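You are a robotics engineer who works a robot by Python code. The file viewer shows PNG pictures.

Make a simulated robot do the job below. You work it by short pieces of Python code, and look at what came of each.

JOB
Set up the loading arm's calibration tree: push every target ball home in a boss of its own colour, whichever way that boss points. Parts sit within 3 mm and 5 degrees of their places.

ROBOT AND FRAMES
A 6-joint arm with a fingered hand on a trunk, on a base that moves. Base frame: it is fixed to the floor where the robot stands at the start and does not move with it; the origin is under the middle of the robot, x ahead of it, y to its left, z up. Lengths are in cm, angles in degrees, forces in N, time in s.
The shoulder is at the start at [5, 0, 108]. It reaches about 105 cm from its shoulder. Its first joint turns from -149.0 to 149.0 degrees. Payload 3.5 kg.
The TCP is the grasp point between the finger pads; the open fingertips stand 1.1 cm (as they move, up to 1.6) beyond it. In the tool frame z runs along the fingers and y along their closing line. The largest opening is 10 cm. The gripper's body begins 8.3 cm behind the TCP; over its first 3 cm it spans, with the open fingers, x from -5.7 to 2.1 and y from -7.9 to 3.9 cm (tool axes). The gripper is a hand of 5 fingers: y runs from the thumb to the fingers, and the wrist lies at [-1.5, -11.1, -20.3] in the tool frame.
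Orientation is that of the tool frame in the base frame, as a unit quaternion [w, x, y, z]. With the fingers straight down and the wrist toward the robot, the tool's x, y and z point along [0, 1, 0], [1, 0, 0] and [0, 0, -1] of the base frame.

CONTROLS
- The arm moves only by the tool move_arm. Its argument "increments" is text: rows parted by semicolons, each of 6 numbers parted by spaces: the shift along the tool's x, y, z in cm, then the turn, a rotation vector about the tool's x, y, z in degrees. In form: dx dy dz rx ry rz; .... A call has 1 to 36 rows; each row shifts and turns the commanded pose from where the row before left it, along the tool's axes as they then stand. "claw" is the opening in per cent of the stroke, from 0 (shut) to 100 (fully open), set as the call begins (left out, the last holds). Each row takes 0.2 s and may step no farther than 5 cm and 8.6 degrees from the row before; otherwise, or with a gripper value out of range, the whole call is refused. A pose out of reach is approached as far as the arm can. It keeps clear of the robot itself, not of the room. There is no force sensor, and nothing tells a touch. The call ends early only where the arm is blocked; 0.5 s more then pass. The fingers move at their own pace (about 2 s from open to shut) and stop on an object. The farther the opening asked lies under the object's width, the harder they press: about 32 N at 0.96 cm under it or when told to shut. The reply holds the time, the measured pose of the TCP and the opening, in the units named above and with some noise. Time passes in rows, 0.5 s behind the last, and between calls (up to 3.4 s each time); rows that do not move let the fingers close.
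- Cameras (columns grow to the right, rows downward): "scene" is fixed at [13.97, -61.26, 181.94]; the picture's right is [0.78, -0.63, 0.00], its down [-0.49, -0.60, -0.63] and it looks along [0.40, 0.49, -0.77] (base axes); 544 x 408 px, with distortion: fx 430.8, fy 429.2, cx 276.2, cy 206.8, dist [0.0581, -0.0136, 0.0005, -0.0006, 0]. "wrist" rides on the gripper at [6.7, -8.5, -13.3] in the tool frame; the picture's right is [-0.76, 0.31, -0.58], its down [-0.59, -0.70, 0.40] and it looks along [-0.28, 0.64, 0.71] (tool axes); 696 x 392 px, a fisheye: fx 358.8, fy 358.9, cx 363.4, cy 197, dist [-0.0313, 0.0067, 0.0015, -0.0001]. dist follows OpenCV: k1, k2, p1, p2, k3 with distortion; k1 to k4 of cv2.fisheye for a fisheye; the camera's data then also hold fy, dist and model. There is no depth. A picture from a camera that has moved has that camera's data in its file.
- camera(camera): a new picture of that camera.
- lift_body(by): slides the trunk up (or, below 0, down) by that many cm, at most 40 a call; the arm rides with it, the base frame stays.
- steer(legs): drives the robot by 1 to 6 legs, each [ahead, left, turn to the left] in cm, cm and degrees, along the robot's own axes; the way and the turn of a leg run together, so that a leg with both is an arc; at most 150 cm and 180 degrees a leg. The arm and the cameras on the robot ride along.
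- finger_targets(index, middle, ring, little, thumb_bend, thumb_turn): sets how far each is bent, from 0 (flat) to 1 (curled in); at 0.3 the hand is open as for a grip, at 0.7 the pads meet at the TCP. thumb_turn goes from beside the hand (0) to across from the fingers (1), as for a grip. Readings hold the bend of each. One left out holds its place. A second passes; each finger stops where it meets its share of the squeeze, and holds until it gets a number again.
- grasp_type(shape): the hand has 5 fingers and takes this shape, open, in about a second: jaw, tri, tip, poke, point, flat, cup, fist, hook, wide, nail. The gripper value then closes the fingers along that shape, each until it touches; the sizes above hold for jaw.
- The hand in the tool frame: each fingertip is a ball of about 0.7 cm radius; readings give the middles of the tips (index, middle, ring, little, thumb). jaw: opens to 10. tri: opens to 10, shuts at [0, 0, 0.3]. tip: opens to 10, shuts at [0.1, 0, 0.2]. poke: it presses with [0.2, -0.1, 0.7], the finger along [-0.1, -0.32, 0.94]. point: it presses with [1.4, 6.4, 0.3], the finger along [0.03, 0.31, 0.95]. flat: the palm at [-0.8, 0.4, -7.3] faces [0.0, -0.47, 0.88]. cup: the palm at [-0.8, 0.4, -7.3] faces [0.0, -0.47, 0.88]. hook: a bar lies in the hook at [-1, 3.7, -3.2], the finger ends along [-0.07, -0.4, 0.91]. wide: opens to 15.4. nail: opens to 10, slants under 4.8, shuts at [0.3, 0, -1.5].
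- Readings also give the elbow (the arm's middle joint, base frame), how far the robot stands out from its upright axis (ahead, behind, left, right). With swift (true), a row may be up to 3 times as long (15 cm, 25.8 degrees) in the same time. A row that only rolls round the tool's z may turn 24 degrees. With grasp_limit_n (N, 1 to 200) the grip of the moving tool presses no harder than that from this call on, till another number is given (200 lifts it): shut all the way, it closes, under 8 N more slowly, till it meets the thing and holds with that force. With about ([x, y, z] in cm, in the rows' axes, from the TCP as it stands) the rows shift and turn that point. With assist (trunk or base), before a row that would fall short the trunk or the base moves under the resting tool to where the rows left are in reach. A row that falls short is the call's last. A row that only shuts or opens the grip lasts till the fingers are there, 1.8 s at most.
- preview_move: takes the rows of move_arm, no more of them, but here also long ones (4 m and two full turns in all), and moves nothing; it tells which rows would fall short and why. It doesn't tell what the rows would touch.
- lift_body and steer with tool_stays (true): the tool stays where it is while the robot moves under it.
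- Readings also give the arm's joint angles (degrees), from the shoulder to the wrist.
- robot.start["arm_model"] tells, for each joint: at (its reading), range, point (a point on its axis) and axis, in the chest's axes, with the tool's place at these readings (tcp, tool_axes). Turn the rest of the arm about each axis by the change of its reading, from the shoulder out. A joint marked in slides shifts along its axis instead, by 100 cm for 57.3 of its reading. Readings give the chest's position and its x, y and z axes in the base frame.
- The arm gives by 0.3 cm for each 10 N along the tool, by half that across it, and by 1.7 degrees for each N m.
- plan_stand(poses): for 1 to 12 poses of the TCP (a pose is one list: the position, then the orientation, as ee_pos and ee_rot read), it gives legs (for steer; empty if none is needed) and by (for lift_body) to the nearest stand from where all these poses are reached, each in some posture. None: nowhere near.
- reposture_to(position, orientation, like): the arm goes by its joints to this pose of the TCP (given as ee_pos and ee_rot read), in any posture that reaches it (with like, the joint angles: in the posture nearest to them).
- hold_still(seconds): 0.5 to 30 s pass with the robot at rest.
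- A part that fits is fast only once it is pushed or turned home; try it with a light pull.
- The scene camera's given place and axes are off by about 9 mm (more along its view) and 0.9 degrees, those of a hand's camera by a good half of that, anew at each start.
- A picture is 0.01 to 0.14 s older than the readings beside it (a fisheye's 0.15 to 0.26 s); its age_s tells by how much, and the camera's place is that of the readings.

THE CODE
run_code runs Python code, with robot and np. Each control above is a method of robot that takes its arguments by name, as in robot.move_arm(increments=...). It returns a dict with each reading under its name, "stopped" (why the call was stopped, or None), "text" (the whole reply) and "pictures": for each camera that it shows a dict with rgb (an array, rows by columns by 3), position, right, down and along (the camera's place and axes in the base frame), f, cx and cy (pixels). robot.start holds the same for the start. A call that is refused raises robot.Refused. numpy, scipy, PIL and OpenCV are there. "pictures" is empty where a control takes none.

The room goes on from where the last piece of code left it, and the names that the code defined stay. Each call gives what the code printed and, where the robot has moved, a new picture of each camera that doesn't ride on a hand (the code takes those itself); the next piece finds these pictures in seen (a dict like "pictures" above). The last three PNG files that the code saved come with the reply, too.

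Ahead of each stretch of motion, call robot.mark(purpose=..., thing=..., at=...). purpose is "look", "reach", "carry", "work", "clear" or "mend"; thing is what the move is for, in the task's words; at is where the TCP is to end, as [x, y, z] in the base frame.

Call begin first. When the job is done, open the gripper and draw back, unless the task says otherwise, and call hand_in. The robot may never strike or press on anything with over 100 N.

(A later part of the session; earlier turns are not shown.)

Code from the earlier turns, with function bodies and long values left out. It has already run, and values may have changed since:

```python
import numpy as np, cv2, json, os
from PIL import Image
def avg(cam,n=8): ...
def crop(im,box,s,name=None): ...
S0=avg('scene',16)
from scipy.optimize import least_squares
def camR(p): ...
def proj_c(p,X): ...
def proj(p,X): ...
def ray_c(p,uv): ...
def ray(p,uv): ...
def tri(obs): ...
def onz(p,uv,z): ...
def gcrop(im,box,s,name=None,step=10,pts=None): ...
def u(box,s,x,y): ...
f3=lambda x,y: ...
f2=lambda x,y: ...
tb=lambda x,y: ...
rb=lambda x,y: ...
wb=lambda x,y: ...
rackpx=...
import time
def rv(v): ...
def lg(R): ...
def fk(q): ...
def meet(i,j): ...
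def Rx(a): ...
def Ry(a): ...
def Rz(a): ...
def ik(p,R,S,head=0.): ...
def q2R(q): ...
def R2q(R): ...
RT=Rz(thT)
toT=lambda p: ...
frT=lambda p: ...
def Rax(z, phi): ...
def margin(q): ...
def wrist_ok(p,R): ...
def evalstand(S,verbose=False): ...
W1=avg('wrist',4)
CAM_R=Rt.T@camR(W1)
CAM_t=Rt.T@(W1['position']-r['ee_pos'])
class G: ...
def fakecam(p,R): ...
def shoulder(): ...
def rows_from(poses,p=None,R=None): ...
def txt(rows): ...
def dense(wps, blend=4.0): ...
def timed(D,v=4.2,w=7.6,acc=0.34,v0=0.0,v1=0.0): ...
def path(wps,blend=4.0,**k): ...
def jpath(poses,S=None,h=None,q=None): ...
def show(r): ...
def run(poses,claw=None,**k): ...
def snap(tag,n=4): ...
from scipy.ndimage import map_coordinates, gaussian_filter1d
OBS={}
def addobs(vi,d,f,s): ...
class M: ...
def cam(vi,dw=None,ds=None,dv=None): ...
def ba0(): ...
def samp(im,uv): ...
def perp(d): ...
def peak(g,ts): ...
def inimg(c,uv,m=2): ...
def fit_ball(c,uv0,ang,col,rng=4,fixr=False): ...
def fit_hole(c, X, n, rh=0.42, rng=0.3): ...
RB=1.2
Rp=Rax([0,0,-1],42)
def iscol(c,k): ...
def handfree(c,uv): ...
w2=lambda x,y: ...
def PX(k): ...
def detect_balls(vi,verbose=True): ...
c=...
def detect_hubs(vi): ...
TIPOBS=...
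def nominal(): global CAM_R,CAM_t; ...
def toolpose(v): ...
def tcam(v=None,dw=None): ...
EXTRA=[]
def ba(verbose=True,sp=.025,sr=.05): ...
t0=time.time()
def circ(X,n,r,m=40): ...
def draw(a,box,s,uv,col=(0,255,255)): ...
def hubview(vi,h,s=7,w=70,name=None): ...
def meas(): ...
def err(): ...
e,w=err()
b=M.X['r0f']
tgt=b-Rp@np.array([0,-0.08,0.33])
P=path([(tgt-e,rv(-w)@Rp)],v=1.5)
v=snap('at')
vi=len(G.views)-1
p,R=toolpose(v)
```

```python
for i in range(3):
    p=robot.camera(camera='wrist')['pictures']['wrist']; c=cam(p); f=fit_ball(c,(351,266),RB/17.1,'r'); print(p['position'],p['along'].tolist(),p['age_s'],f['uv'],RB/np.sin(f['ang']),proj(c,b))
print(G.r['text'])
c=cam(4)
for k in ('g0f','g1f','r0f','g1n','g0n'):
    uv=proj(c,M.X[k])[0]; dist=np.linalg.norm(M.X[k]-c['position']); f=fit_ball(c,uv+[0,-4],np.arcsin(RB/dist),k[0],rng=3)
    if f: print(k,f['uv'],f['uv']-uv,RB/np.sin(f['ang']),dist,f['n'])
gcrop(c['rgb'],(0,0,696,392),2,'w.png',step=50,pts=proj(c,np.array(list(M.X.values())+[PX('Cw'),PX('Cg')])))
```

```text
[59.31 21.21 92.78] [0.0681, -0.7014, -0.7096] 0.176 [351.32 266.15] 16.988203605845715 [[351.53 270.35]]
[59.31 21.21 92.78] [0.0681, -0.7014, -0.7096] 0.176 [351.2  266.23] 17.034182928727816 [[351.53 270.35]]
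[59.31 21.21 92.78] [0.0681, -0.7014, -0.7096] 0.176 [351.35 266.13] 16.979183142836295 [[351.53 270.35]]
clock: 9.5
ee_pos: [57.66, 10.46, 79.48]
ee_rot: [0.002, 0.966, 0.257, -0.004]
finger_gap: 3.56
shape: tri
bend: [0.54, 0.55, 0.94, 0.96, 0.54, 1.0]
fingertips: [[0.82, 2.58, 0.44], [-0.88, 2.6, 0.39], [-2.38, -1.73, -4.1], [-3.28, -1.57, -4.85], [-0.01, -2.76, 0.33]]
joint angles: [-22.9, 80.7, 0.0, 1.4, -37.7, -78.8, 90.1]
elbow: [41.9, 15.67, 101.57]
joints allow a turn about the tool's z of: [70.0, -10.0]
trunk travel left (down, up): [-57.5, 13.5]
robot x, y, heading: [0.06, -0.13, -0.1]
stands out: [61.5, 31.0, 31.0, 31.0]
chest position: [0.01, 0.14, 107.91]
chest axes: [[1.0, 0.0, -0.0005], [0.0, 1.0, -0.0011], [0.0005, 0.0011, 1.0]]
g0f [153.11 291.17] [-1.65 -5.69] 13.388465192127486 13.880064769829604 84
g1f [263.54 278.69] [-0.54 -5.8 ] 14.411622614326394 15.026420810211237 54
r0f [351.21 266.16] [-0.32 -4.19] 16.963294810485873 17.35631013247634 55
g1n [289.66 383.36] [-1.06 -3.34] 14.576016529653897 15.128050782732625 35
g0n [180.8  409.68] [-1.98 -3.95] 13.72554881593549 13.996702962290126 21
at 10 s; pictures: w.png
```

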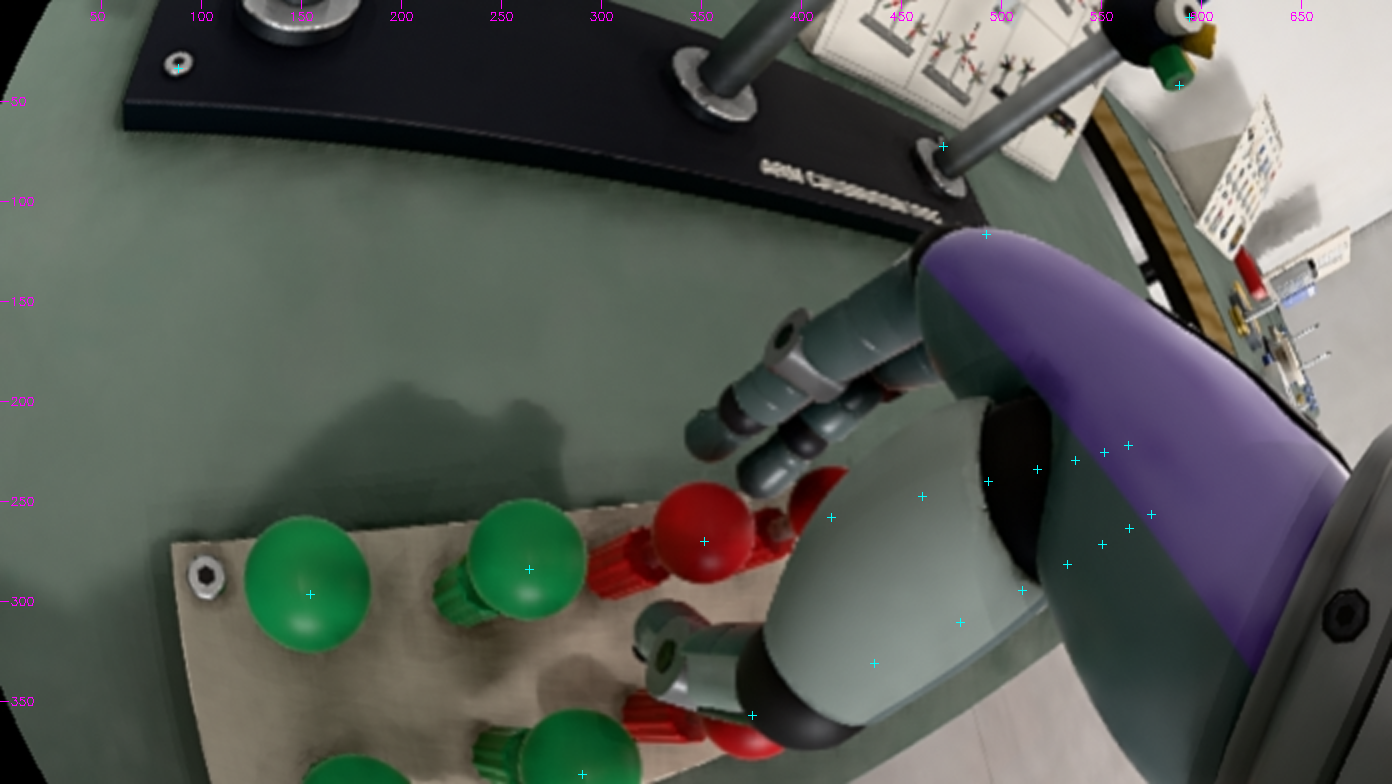

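```python
ANG={}
M.RB=1.2; M.eb=0.0
def cam(vi,dw=None,ds=None,raw=False):
    p=S0 if (isinstance(vi,int) and vi<0) else (G.views[vi] if isinstance(vi,int) else vi)
    d=(M.ds if ds is None else ds) if p['model']!='fisheye' else (M.dw if dw is None else dw)
    if isinstance(vi,int) and vi in M.dv and not raw: d=d+M.dv[vi]
    R=camR(p); t=p['position']+R@d[:3]; R=R@rv(np.radians(d[3:]))
    c={k:p[k] for k in('f','fy','cx','cy','dist','model','rgb')}; c.update(position=t,right=R[:,0],down=R[:,1],along=R[:,2]); return c
def detect_balls(vi,verbose=True,rng=3):
    c=cam(vi); out=[]
    for k in rackpx:
        if k in M.gone and vi>=M.gone[k]: continue
        uv=proj(c,M.X[k])[0]; dist=np.linalg.norm(M.X[k]-c['position'])
        if not inimg(c,uv,0) or not handfree(c,uv) or (M.X[k]-c['position'])@c['along']<0: continue
        f=fit_ball(c,uv,np.arcsin(RB/dist),k[0],rng=rng)
        if f and f['n']>=34 and f['cond']<2.2 and abs(np.sin(f['ang'])*dist-RB)<.08:
            OBS[(vi,k)]=(f['uv'],(.25 if k[0]!='w' else .35)*max(1,f['cond']/1.4)); out.append('%s(%.1f,%.1f;%.3f)'%(k,*(f['uv']-uv),np.sin(f['ang'])*dist))
            if k[0]!='w' and vi>=0: ANG[(vi,k)]=f['ang']
    if verbose: print(vi,' '.join(out))
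M.dv[4]=np.array([0,.2,0,0,0,0])
for vi in range(5): detect_balls(vi)
addobs(4,{'s1':(178,63),'Cw':(1189,15),'Cg':(1180,81)},f2,.8)
OBS[(4,'k1')]=(f2(206,577),.6); OBS[(3,'k1')]=(f2(210,589),.6); OBS[(2,'k1')]=(f2(374,567),.6); OBS[(1,'k1')]=(f2(557,621),.8)
M.X['k1']=tri([(cam(i),OBS[(i,'k1')][0]) for i in (1,2,3)])[0]
def ba(verbose=True,sp=.08,sr=.1,views=None):
    xn=sorted(M.X); bn=sorted(M.N); names=xn+list('ABC')+bn; ix={k:i for i,k in enumerate(names)}
    vis=sorted({vi for vi,_ in OBS}); byv={}
    for vi in vis:
        if views is not None and vi not in views: continue
        l=[(ix[k],o) for (w,k),o in OBS.items() if w==vi and k in ix]; la=[(ix[k],o) for (w,k),o in ANG.items() if w==vi]
        if l: byv[vi]=(np.array([i for i,_ in l]),np.array([o[0] for _,o in l]),np.array([o[1] for _,o in l])[:,None],np.array([i for i,_ in la],int),np.array([o for _,o in la]))
    B0=np.array([M.N[k] for k in bn]); Ba=np.array([perp(n)[0] for n in B0]); Bb=np.cross(B0,Ba); hi=np.array(['ABC'.index(k[0]) for k in bn])
    nx=len(xn); o1=12+3*nx; o2=o1+9; o3=o2+2*len(bn)
    rk=[ix[k] for k in rackpx]; gi=np.array([[0 if k[2]=='n' else 1,'grwby'.index(k[0])*2+int(k[1])] for k in rackpx],float); GA=np.c_[np.ones(20),gi]; GP=np.eye(20)-GA@np.linalg.pinv(GA)
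    sk=[ix[k] for k in('s1','s2','s3','s4')]; vv={vi:(S0 if vi<0 else G.views[vi]) for vi in byv}; CR={vi:camR(vv[vi]) for vi in byv}
    def unpack(x):
        N=B0+x[o2:o3:2,None]*Ba+x[o2+1:o3:2,None]*Bb; N/=np.linalg.norm(N,axis=1)[:,None]; H=x[o1:o2].reshape(3,3)
        return np.vstack([x[12:o1].reshape(-1,3),H,H[hi]+x[o3]*N]),N
    def vres(vi,X,x,e):
        d=(x[6:12] if vi<0 else x[:6])+e
        v=vv[vi]; i,uv,s,ia,an=byv[vi]; t=v['position']+CR[vi]@d[:3]; R=CR[vi]@rv(np.radians(d[3:]))
        return np.r_[((proj_c(v,(X[i]-t)@R)-uv)/s).ravel(),((np.arcsin(x[o3+1]/np.linalg.norm(X[ia]-t,axis=1))-an)*359+x[o3+2])/.25]
    x=np.r_[M.dw,M.ds,np.array([M.X[k] for k in xn]).ravel(),np.array([M.H[k] for k in 'ABC']).ravel(),np.zeros(2*len(bn)),M.rb,M.RB,M.eb]; nx_=len(x)
    E={vi:M.dv.get(vi,np.zeros(6)).copy() for vi in byv}
    def prior(x):
        X,N=unpack(x); H=x[o1:o2].reshape(3,3); tc=tcam(dw=x[:6])
        out=[x[:3]/.35,x[3:6]/.45,x[6:9]/[.5,.5,1.2],x[9:12]/.6,(X[rk,2]-X[rk,2].mean())/.03,(GP@X[rk,:2]).ravel()/.04,(X[sk,2]-X[sk,2].mean())/.05,x[o2:o3]/.5,(H[0,:2]+H[2,:2]-2*H[1,:2])/.3,
          (proj(tc,np.array([t for t,_ in TIPOBS]))-np.array([q for _,q in TIPOBS])).ravel()/2.5,[(x[o3+1]-1.22)/.04,x[o3+2]/.4]]
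        for e in EXTRA: out.append(e(x,X,N,ix,bn,o3))
        return np.concatenate(out)
    h=1e-5
    for it in range(5):
        X,N=unpack(x); dX=np.zeros((X.size,nx_))
        for j in range(12,o3+1):
            y=x.copy(); y[j]+=h; dX[:,j]=(unpack(y)[0]-X).ravel()/h
        r0=prior(x); J=np.stack([(prior(x+h*np.eye(nx_)[j])-r0)/h for j in range(nx_)],1); A=J.T@J; g=J.T@r0; keep={}; chi=[r0]
        for vi in byv:
            i,uv,s,ia,an=byv[vi]; e=E[vi]; r=vres(vi,X,x,e); w=(1+(r/2.5)**2)**-.5
            Je=np.stack([(vres(vi,X,x,e+h*np.eye(6)[j])-r)/h for j in range(6)],1); own=np.r_[np.repeat(i,2),ia]; J=np.zeros((len(r),nx_))
            for a in range(3):
                J+=((vres(vi,X+h*np.eye(3)[a],x,e)-r)/h)[:,None]*dX[own*3+a]
            J[:,(6 if vi<0 else 0):(12 if vi<0 else 6)]+=Je
            for j in (o3+1,o3+2): J[:,j]+=(vres(vi,X,x+h*np.eye(nx_)[j],e)-r)/h
            J*=w[:,None]; Je=Je*w[:,None]; r=r*w; chi.append(r); A+=J.T@J; g+=J.T@r
            if vi>=0:
                sg=np.array(vv[vi].get('sig',[sp]*3+[sr]*3)); D=np.linalg.inv(Je.T@Je+np.diag(1/sg**2)); B=J.T@Je; ge=Je.T@r+e/sg**2
                A-=B@D@B.T; g-=B@D@ge; keep[vi]=(D,B,ge)
        dx=-np.linalg.solve(A+1e-6*np.eye(nx_),g); x=x+dx
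        for vi,(D,B,ge) in keep.items(): E[vi]=E[vi]-D@(ge+B.T@dx)
        if np.abs(dx).max()<2e-3: break
    X,N=unpack(x); M.dw,M.ds,M.rb,M.RB,M.eb=x[:6].copy(),x[6:12].copy(),x[o3],x[o3+1],x[o3+2]
    for vi in keep: M.dv[vi]=E[vi]
    for k in xn: M.X[k]=X[ix[k]]
    for k in 'ABC': M.H[k]=X[ix[k]]
    for k,n in zip(bn,N): M.N[k]=n
    sd=np.sqrt(np.diag(np.linalg.inv(A+1e-6*np.eye(nx_)))); M.sd={k:np.degrees(np.hypot(*sd[o2+2*i:o2+2*i+2])) for i,k in enumerate(bn)}; chi=np.concatenate(chi)
    print('chi %.2f n %d'%(np.sqrt(np.mean(chi**2)),len(chi)),'dw',M.dw,sd[:6],'rb %.3f +- %.3f RB %.3f eb %.2f'%(M.rb,sd[o3],M.RB,M.eb))
    bad=[]
    for vi in byv:
        r0=vres(vi,X,x,E[vi])[:2*len(byv[vi][0])].reshape(-1,2)*byv[vi][2]
        bad+=[(vi,names[i],e.round(1).tolist()) for i,e,sg in zip(byv[vi][0],r0,byv[vi][2]) if np.abs(e).max()>max(3*sg[0],1.0)]
    if bad: print('large',len(bad),bad[-8:])
    if verbose:
        for i,k in enumerate('ABC'): print(k,M.H[k],toT(M.H[k]),sd[o1+3*i:o1+3*i+3])
        print(' | '.join('%s %.1f %.1f (%.1f)'%(k,np.degrees(np.arcsin(M.N[k][2])),np.degrees(np.arctan2(-(M.N[k]@RT)[1],-(M.N[k]@RT)[0])),M.sd[k]) for k in bn))
def truetool(vi):
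    c=cam(vi); tc=tcam(); R=camR(c)@camR(tc).T; return c['position']-R@tc['position'],R
def verr(vi):
    p,R=truetool(vi); p0,R0_=toolpose(G.views[vi]); return p-p0,np.degrees(lg(R@R0_.T))
t0=time.time(); ba(); print(time.time()-t0)
for vi in range(5): print(vi,*verr(vi))
p,R=truetool(4); print('ball in tool',R.T@(M.X['r0f']-p),M.X['r0f'])
print(proj(tcam(),np.array([t for t,_ in TIPOBS]))-np.array([q for _,q in TIPOBS]))
```

```text
0 g0f(-0.4,-0.1;1.212)
1 g1f(-0.0,-0.6;1.181) r0f(0.1,-0.4;1.201)
2 g0n(0.4,0.4;1.207) g0f(0.6,0.7;1.212) g1n(0.3,0.4;1.206) g1f(0.3,0.5;1.190) r0f(0.2,0.4;1.187) r1f(0.1,0.4;1.184) w0f(0.1,0.4;1.261)
3 g0f(-0.4,-0.2;1.228) g1n(-0.6,1.0;1.251) g1f(-0.3,-0.0;1.220) r0f(-0.1,-0.1;1.216) r1f(0.0,-0.0;1.221)
4 g0f(-1.1,-0.5;1.239) g1f(-0.3,-1.1;1.247) r0f(-0.3,-0.1;1.225)
chi 0.37 n 353 dw [ 0.15 -0.01 -0.07 -0.18  0.68 -0.16] [0.07 0.07 0.19 0.13 0.13 0.19] rb 4.895 +- 0.099 RB 1.241 eb -0.37
A [82.25 11.84 93.11] [ 1.68 20.33 93.11] [0.14 0.21 0.2 ]
B [ 75.27  -7.94 104.13] [  1.35  -0.64 104.13] [0.14 0.23 0.19]
C [ 68.36 -27.66  93.04] [  1.05 -21.54  93.04] [0.17 0.25 0.2 ]
Ab 41.9 -21.5 (1.4) | Ag1 37.9 -90.5 (2.3) | Ag2 0.2 -56.1 (2.4) | Ar1 88.9 -57.9 (2.2) | Ar2 -9.8 -103.8 (12.7) | Aw -4.1 -2.1 (2.2) | Ay 35.7 42.3 (2.6) | Bb 42.5 -1.5 (3.4) | Bg -14.5 -30.9 (1.8) | Br 37.0 73.2 (3.1) | Bw1 89.0 -79.8 (3.7) | Bw2 -11.1 29.7 (5.1) | By 35.0 -75.0 (1.6) | Cb1 88.9 -95.6 (3.2) | Cb2 -3.8 99.5 (12.1) | Cg -4.0 -1.7 (2.6) | Cr 40.2 87.8 (3.6) | Cw 35.8 -44.7 (1.2) | Cy1 42.5 17.7 (2.8) | Cy2 3.6 53.2 (4.5)
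0.3722093105316162
0 [-0.   -0.08  0.01] [-0.07 -0.   -0.04]
1 [-0.05  0.01 -0.05] [ 0.05  0.01 -0.05]
2 [0.08 0.07 0.09] [-0.03 -0.02  0.03]
3 [ 0.08 -0.03  0.02] [ 0.01 -0.04  0.03]
4 [-0.11  0.02 -0.07] [-0.    0.02  0.  ]
ball in tool [ 0.13 -0.13  0.2 ] [57.58 10.63 79.33]
[[ 0.27  0.64]
 [-0.91 -1.8 ]
 [ 0.38 -0.69]
 [ 0.09  0.47]
 [ 0.26 -1.37]]
at 10 s; pictures: none, as the robot has not moved
```

```python
RB=1.24
r=run([(G.p,G.R)],claw=0,grasp_limit_n=20); print(r['text'])
v=snap('closed'); M.gone['r0f']=5; M.dv[5]=M.dv[4].copy(); detect_balls(5)
gcrop(v['rgb'],(240,170,440,380),5,'w.png',step=20)
```

```text
t 10.8 stop None pos [57.65 10.47 79.5 ] err(tool) [-0.07  0.03 -0.03] rot [ 0.08 -0.43 -0.43] gap 2.06 q [-22.9, 80.7, 0.0, 1.4, -37.6, -78.8, 90.1] chest [0.01, 0.13, 107.91]
clock: 10.8
ee_pos: [57.65, 10.47, 79.5]
ee_rot: [0.002, 0.966, 0.257, -0.004]
finger_gap: 2.06
shape: tri
bend: [0.65, 0.65, 0.94, 0.96, 0.59, 1.0]
fingertips: [[0.95, 1.53, 0.42], [-0.94, 1.33, 0.34], [-2.38, -1.73, -4.1], [-3.28, -1.57, -4.85], [0.03, -2.13, 0.26]]
joint angles: [-22.9, 80.7, 0.0, 1.4, -37.6, -78.8, 90.1]
elbow: [41.9, 15.67, 101.57]
joints allow a turn about the tool's z of: [70.0, -10.0]
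trunk travel left (down, up): [-57.5, 13.5]
robot x, y, heading: [0.06, -0.13, -0.1]
stands out: [61.5, 31.0, 31.0, 31.0]
chest position: [0.01, 0.13, 107.91]
chest axes: [[1.0, 0.0, -0.0005], [0.0, 1.0, -0.0011], [0.0005, 0.0011, 1.0]]
5 g0f(0.4,-0.0;1.237) g1f(0.1,-0.1;1.243)
at 11 s; pictures: scene, w.png
```

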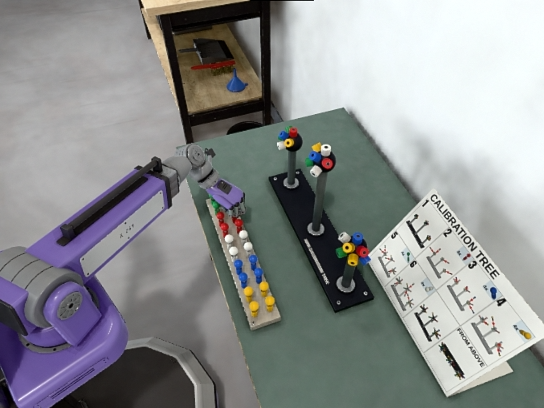

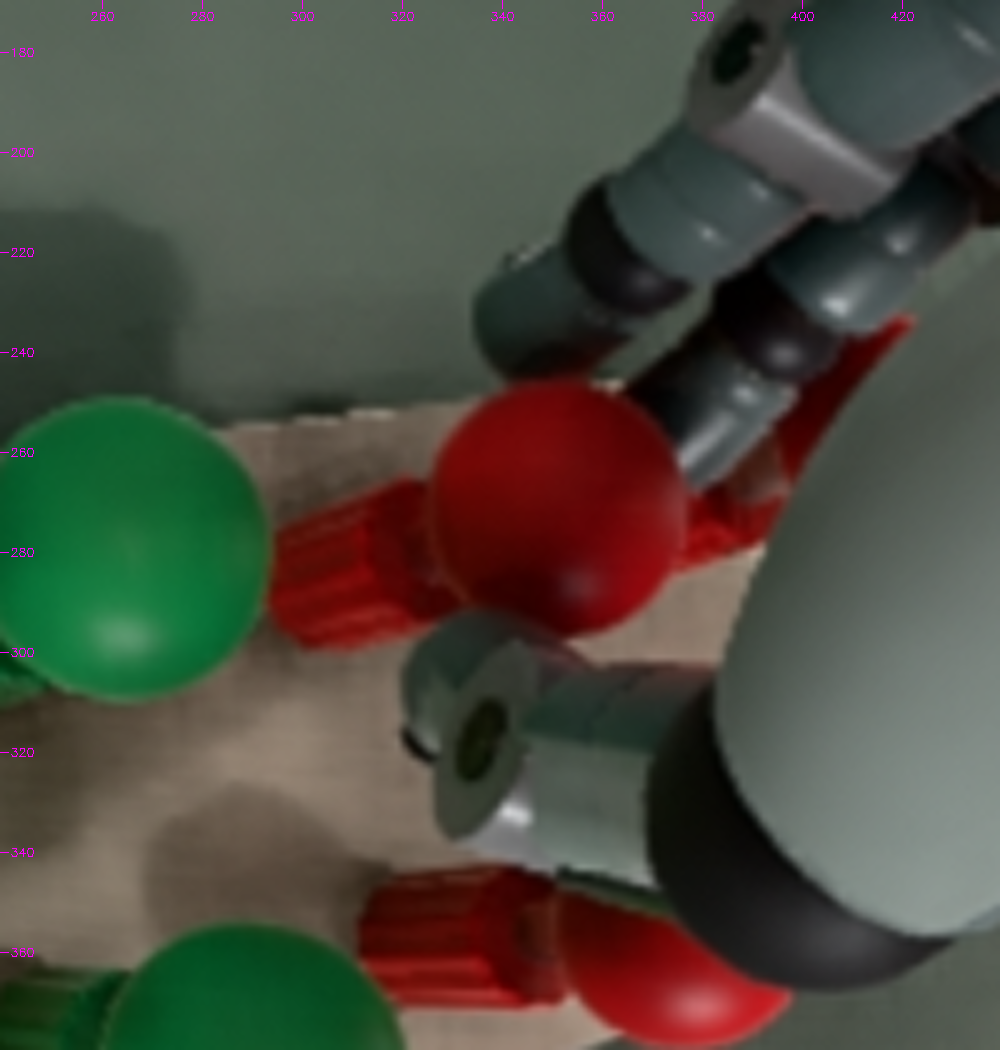

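```python
robot.mark(purpose='carry',thing='red target ball',at=(PX('Ar1')+[0,0,5]).round(1).tolist())
P=path([(G.p+[0,0,9],G.R)],v=2.5,acc=.2)
print([round(p[0][2]-G.p[2],2) for p in P], jpath(P)[-1])
r=run(P); print(r['fingertips'])
v=snap('lift'); 
gcrop(v['rgb'],(250,220,400,330),9,'w.png',step=10);gcrop(v['rgb'],(0,0,696,392),2,'w2.png',step=50)
S1=avg('scene',4); q=proj(cam(-1),G.p)[0].astype(int); gcrop(S1['rgb'],(q[0]-30,q[1]-25,q[0]+30,q[1]+35),12,'s.png')
```

```text
[np.float64(0.25), np.float64(0.93), np.float64(2.04), np.float64(3.57), np.float64(5.43), np.float64(6.96), np.float64(8.07), np.float64(8.75), np.float64(9.0)] [-23.23  90.91   0.     1.11 -36.98 -87.02  84.32]
t 13.0 stop None pos [57.58 10.56 88.48] err(tool) [-0.09 -0.08 -0.01] rot [ 0.08 -0.43 -0.43] gap 1.6 q [-23.0, 91.0, 0.0, 1.1, -36.8, -87.0, 83.8] chest [0.01, 0.14, 107.91]
[[0.83, 1.35, 0.38], [-0.76, 1.27, 0.36], [-2.34, -1.92, -5.5], [-3.18, -1.81, -6.33], [-0.06, -1.88, 0.26]]
at 13 s; pictures: scene, w.png, w2.png, s.png
```

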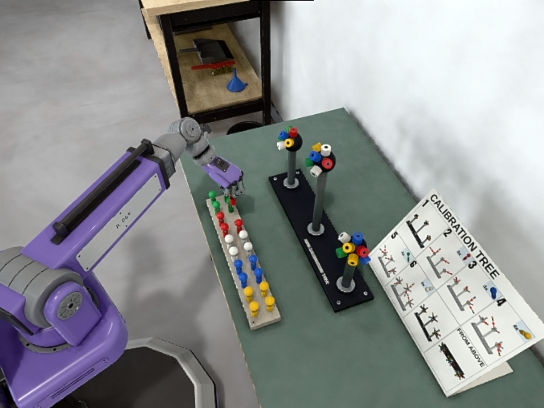

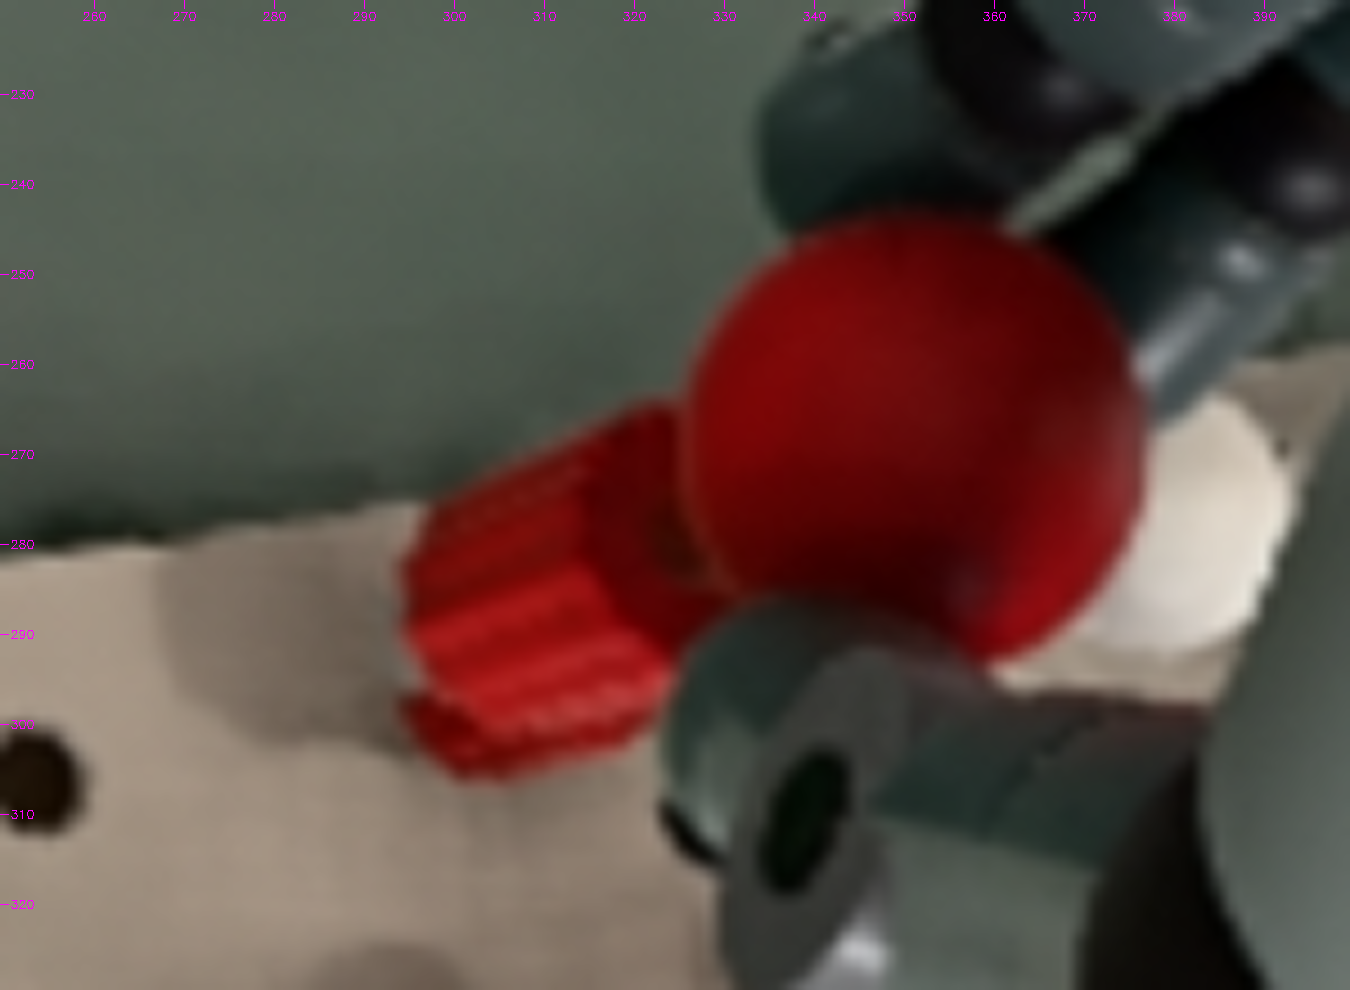

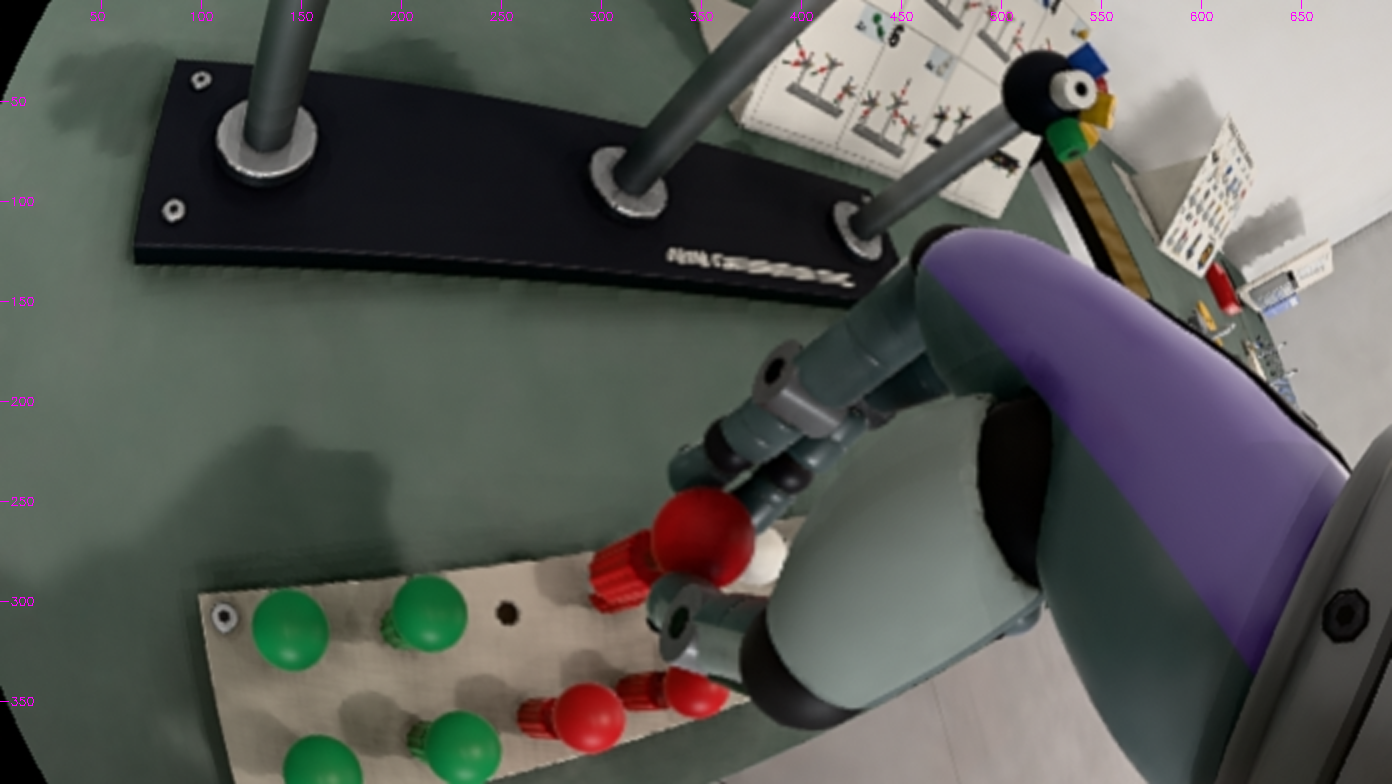

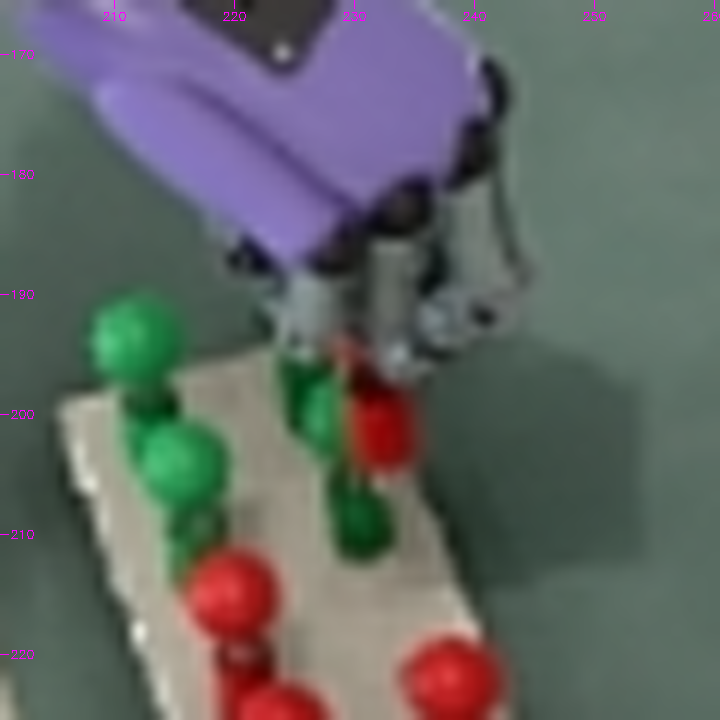

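```python
M.dv[6]=np.zeros(6); detect_balls(6,rng=4)
addobs(6,{'s1':(174,210),'s2':(201,79),'k1':(224,617),'Cw':(1081,89),'Cg':(1072,150)},f2,.7); detect_hubs(6)
ba(False); print(*verr(6))
c=cam(6); hole=f2(507,613); d=ray(c,hole)[0]; o=c['position']; b=M.X['r0f']; t=(b[:2]-o[:2])@d[:2]/(d[:2]@d[:2]); print('hole',o+t*d,'ball',b,'k1',M.X['k1'])
def enh(im,g=.6): return 255*(np.clip(im,0,255)/255)**g
def pegdraw(a,box,s,c,B,ax,rs=.85,s1=2.4,s2=4.6,rp=.35,s3=5.6):
    for r_,s_,col in[(rs,s1,(0,255,255)),(rs,s2,(0,255,255)),(rp,s3,(255,255,0))]: draw(a,box,s,proj(c,circ(B+ax*s_,ax,r_)),col)
    d=B-c['position']; L=np.linalg.norm(d); draw(a,box,s,proj(c,circ(B,d/L,M.RB*L/np.sqrt(L*L-M.RB**2))))
box=(280,230,390,315); a=gcrop(enh(G.views[4]['rgb']),box,10); pegdraw(a,box,10,cam(4),b,np.array([0,0,-1.])); Image.fromarray(a).save('w.png')
gcrop(enh(G.views[6]['rgb']),(275,255,345,315),16,'w2.png')
box=(250,240,410,385); a=gcrop(enh(G.views[3]['rgb']),box,7)
for k in('r0f','r1f','r0n'): pegdraw(a,box,7,cam(3),M.X[k],np.array([0,0,-1.]))
Image.fromarray(a).save('w3.png')
```

```text
6 g0n(-1.8,2.0;1.233) g0f(-2.0,1.6;1.221) g1n(-1.0,1.8;1.228) g1f(-1.3,1.5;1.229) r0n(-0.9,2.4;1.242)
chi 0.39 n 386 dw [ 0.15  0.01 -0.05 -0.14  0.71 -0.14] [0.07 0.07 0.19 0.13 0.12 0.19] rb 4.866 +- 0.094 RB 1.244 eb -0.41
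[ 0.06 -0.14 -0.11] [0.01 0.02 0.03]
hole [57.64 10.65 74.28] ball [57.6  10.66 79.39] k1 [62.45 21.02 74.46]
at 13 s; pictures: w.png, w2.png, w3.png
```

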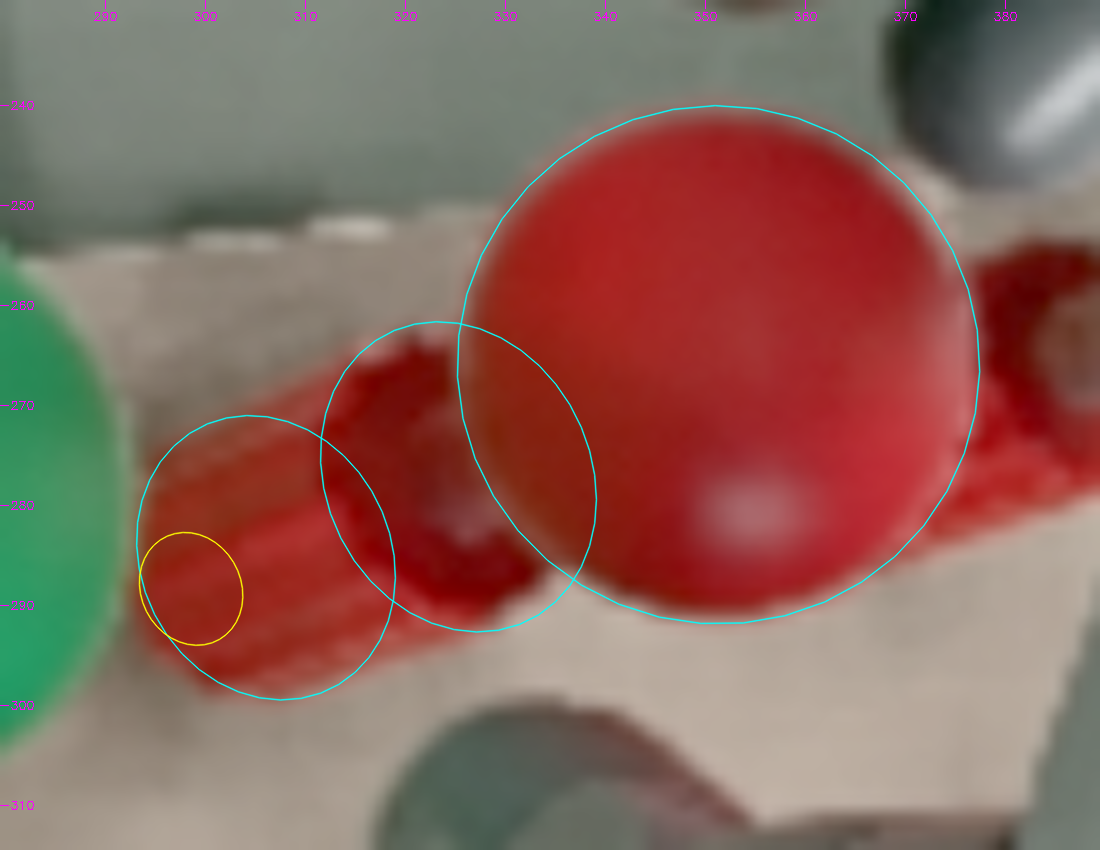

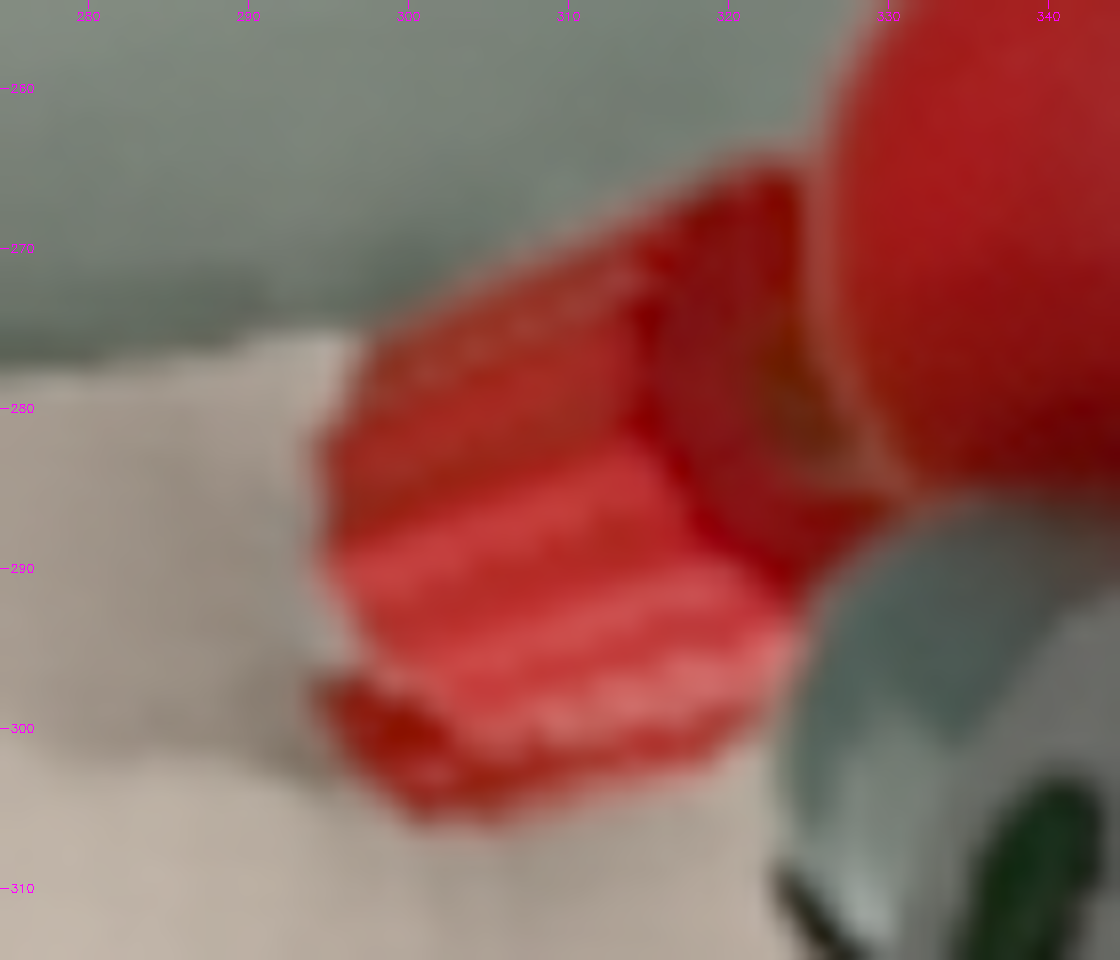

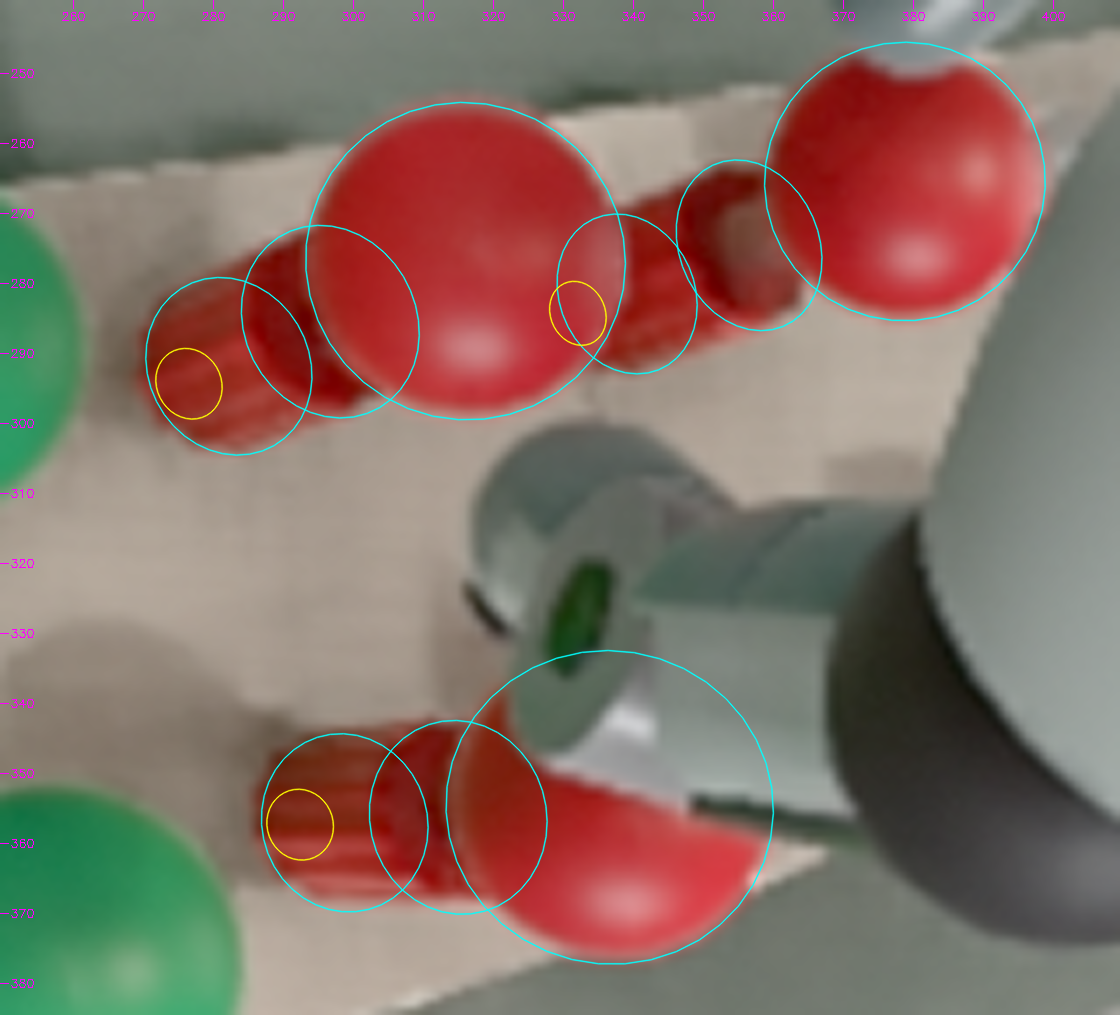

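```python
class PG: rs=.8; s1=2.45; s2=5.0; eb=-.35
def peg_contour(c,B,ax,rs=None,s2=None):
    rs=PG.rs if rs is None else rs; s2=PG.s2 if s2 is None else s2
    o=c['position']; d=B-o; L=np.linalg.norm(d); d=d/L; P=[];Nn=[];T=[]
    a=ax-d*(ax@d); a/=np.linalg.norm(a); b=np.cross(d,a); th=np.arange(72)*np.pi/36; e=np.cos(th)[:,None]*a+np.sin(th)[:,None]*b
    P.append(B+e*M.RB*L/np.sqrt(L*L-M.RB**2)); Nn.append(e); T+= [0]*72
    w=o-B; w=w-ax*(w@ax); D=np.linalg.norm(w); w/=D; sd=np.cross(ax,w); al=np.arccos(rs/D)
    ss=np.linspace(PG.s1+.15,s2-.1,18)
    for j,sg in enumerate((1,-1)):
        e=np.cos(al)*w+sg*np.sin(al)*sd; P.append(B+ss[:,None]*ax+rs*e); Nn.append(np.tile(e,(18,1))); T+=[1+j]*18
    th=np.linspace(-al*.92,al*.92,36); e=np.cos(th)[:,None]*w+np.sin(th)[:,None]*sd; Q=B+s2*ax+rs*e
    tg=-np.sin(th)[:,None]*w+np.cos(th)[:,None]*sd; n=np.cross(tg,Q-o); n/=np.linalg.norm(n,axis=1)[:,None]; n*=np.sign(n@ax)[:,None]
    P.append(Q); Nn.append(n); T+=[3]*36
    P=np.vstack(P); Nn=np.vstack(Nn); uv=proj(c,P); nn=proj(c,P+.01*Nn)-uv; nn/=np.linalg.norm(nn,axis=1)[:,None]
    return uv,nn,np.array(T)
def edges(c,uv,nn,col,rg):
    ts=np.arange(-rg,rg+.01,.25); pr=samp(c['rgb'],uv[:,None]+ts[None,:,None]*nn[:,None]); dg=gaussian_filter1d(pr,2,axis=1,order=1,mode='nearest')*4
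    g=np.linalg.norm(dg,axis=-1)
    ins=samp(c['rgb'],uv[:,None]+(ts[None,:,None]-1.8)*nn[:,None]); out=samp(c['rgb'],uv[:,None]+(ts[None,:,None]+2.2)*nn[:,None])
    if col=='w':
        lum=lambda x:x.mean(-1); sat=lambda x:(x.max(-1)-x.min(-1))/np.maximum(x.max(-1),1)
        good=(lum(ins)>55)&(sat(ins)<.25)&((lum(ins)>lum(out)+12)|(sat(out)>sat(ins)+.12))
    else: good=iscol(ins,col)&~iscol(out,col)
    gm=g*np.clip(gaussian_filter1d(good.astype(float),2,axis=1)*3,0,1)
    t,s,ok=peak(gm,ts); i=np.argmax(gm,1); ok&=(s>6)&good[np.arange(len(i)),i]
    return uv+t[:,None]*nn,ok
def fit_peg(cs,B,ax,col,free_shape=False,Bprior=None,rg0=4,parts=(0,1,2,3),mask=None):
    # cs: cameras given in the frame in which the part stands still
    cs=cs if isinstance(cs,list) else [cs]; B=np.array(B,float); ax=np.array(ax,float); rs,s2=PG.rs,PG.s2
    for rg in (rg0,2.5,1.5):
        Es=[]
        for c in cs:
            uv,nn,T=peg_contour(c,B,ax,rs,s2); E,ok=edges(c,uv,nn,col,rg); ok&=np.isin(T,parts)
            if mask is not None: ok&=mask(E,T)
            Es.append((E,ok))
        a,b=perp(ax)
        def un(x):
            if free_shape: return B+x[:3],ax,rs+x[3],s2+x[4]
            n=ax+a*x[3]+b*x[4]; return B+x[:3],n/np.linalg.norm(n),rs,s2
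        def f(x):
            p=un(x); out=[]
            for c,(E,ok) in zip(cs,Es):
                uv,nn,T=peg_contour(c,*p); out.append((((E-uv)*nn).sum(1)-PG.eb)[ok])
            if Bprior is not None: out.append((p[0]-Bprior[0])/Bprior[1]*.4)
            out.append(x[3:]*1.0)
            return np.concatenate(out)
        so=least_squares(f,np.zeros(5),loss='cauchy',f_scale=.45 if rg<3 else .9); B,ax,rs,s2=un(so.x)
    n=[sum(int((ok&(T==j)).sum()) for _,ok in Es) for j in range(4)]
    return dict(B=B,ax=ax,rs=rs,s2=s2,n=n,mad=float(np.median(np.abs(so.fun))),E=[E[ok] for E,ok in Es])
def pegview(c,f,box=(270,230,390,320),s=9,name='w.png',j=0,extra=None):
    a=gcrop(enh(c['rgb'],.7),box,s); uv,nn,T=peg_contour(c,f['B'],f['ax'],f['rs'],f['s2'])
    for t in range(4): draw(a,box,s,uv[T==t])
    for q in f['E'][j]: cv2.circle(a,tuple(((q-np.array(box[:2])+.5)*s).astype(int).tolist()),2,(255,255,0),-1)
    if extra: 
        for e,col in extra: draw(a,box,s,e,col)
    if name: Image.fromarray(a).save(name)
    return a
dn=np.array([0,0,-1.])
for vi,k in[(4,'r0f'),(3,'r0f'),(3,'r0n'),(6,'r0n'),(6,'r1n'),(2,'r0f'),(4,'g1f'),(3,'g1f'),(3,'g1n'),(2,'g1f')]:
    f=fit_peg(cam(vi),M.X[k],dn,k[0],free_shape=True,Bprior=(M.X[k],.03)); print(vi,k,f['B']-M.X[k],'rs %.3f s2 %.3f'%(f['rs'],f['s2']),f['n'],'%.2f'%f['mad'])
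    if (vi,k)==(4,'r0f'): pegview(cam(vi),f,name='w2.png')
f=fit_peg(tcam(G.views[6]),[0.05,-.25,.3],[0,0,1.],'r'); print(f['B'],f['ax'],f['n'],f['mad']); pegview(tcam(G.views[6]),f)
f=fit_peg(tcam(G.views[5]),[0.05,-.25,.3],[0,0,1.],'r'); print(f['B'],f['ax'],f['n'],f['mad'])
f=fit_peg(tcam(G.views[4]),[0.05,-.1,.3],[0,0,1.],'r'); print(f['B'],f['ax'],f['n'],f['mad'])
```

```text
4 r0f [-0.01 -0.05 -0.07] rs 0.835 s2 4.863 [49, 18, 18, 36] 0.16
3 r0f [ 0.01 -0.06 -0.09] rs 0.844 s2 4.874 [48, 18, 18, 36] 0.14
3 r0n [0.09 0.02 0.21] rs 0.832 s2 4.930 [28, 18, 18, 36] 0.21
6 r0n [ 0.01 -0.04  0.  ] rs 0.845 s2 4.887 [52, 18, 18, 36] 0.15
6 r1n [ 0.   -0.01  0.01] rs 0.837 s2 4.932 [32, 18, 18, 20] 0.15
2 r0f [ 0.04  0.01 -0.01] rs 0.830 s2 4.864 [50, 18, 18, 36] 0.15
4 g1f [0.   0.02 0.03] rs 0.847 s2 4.784 [55, 14, 18, 34] 0.23
3 g1f [0.01 0.02 0.01] rs 0.852 s2 4.694 [60, 14, 18, 35] 0.21
3 g1n [-0.   -0.03 -0.04] rs 0.849 s2 4.772 [44, 15, 12, 22] 0.21
2 g1f [ 0.02  0.02 -0.01] rs 0.826 s2 4.852 [61, 18, 18, 36] 0.17
[ 0.1  -0.29  0.14] [-0.02  0.04  1.  ] [50, 18, 5, 23] 0.14027011286854213
[ 0.08 -0.42  0.09] [0.01 0.05 1.  ] [50, 18, 18, 36] 0.2504852603149987
[ 0.1  -0.1   0.26] [-0.  0.  1.] [48, 18, 18, 36] 0.22346675472596506
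at 13 s; pictures: w2.png, w.png
```

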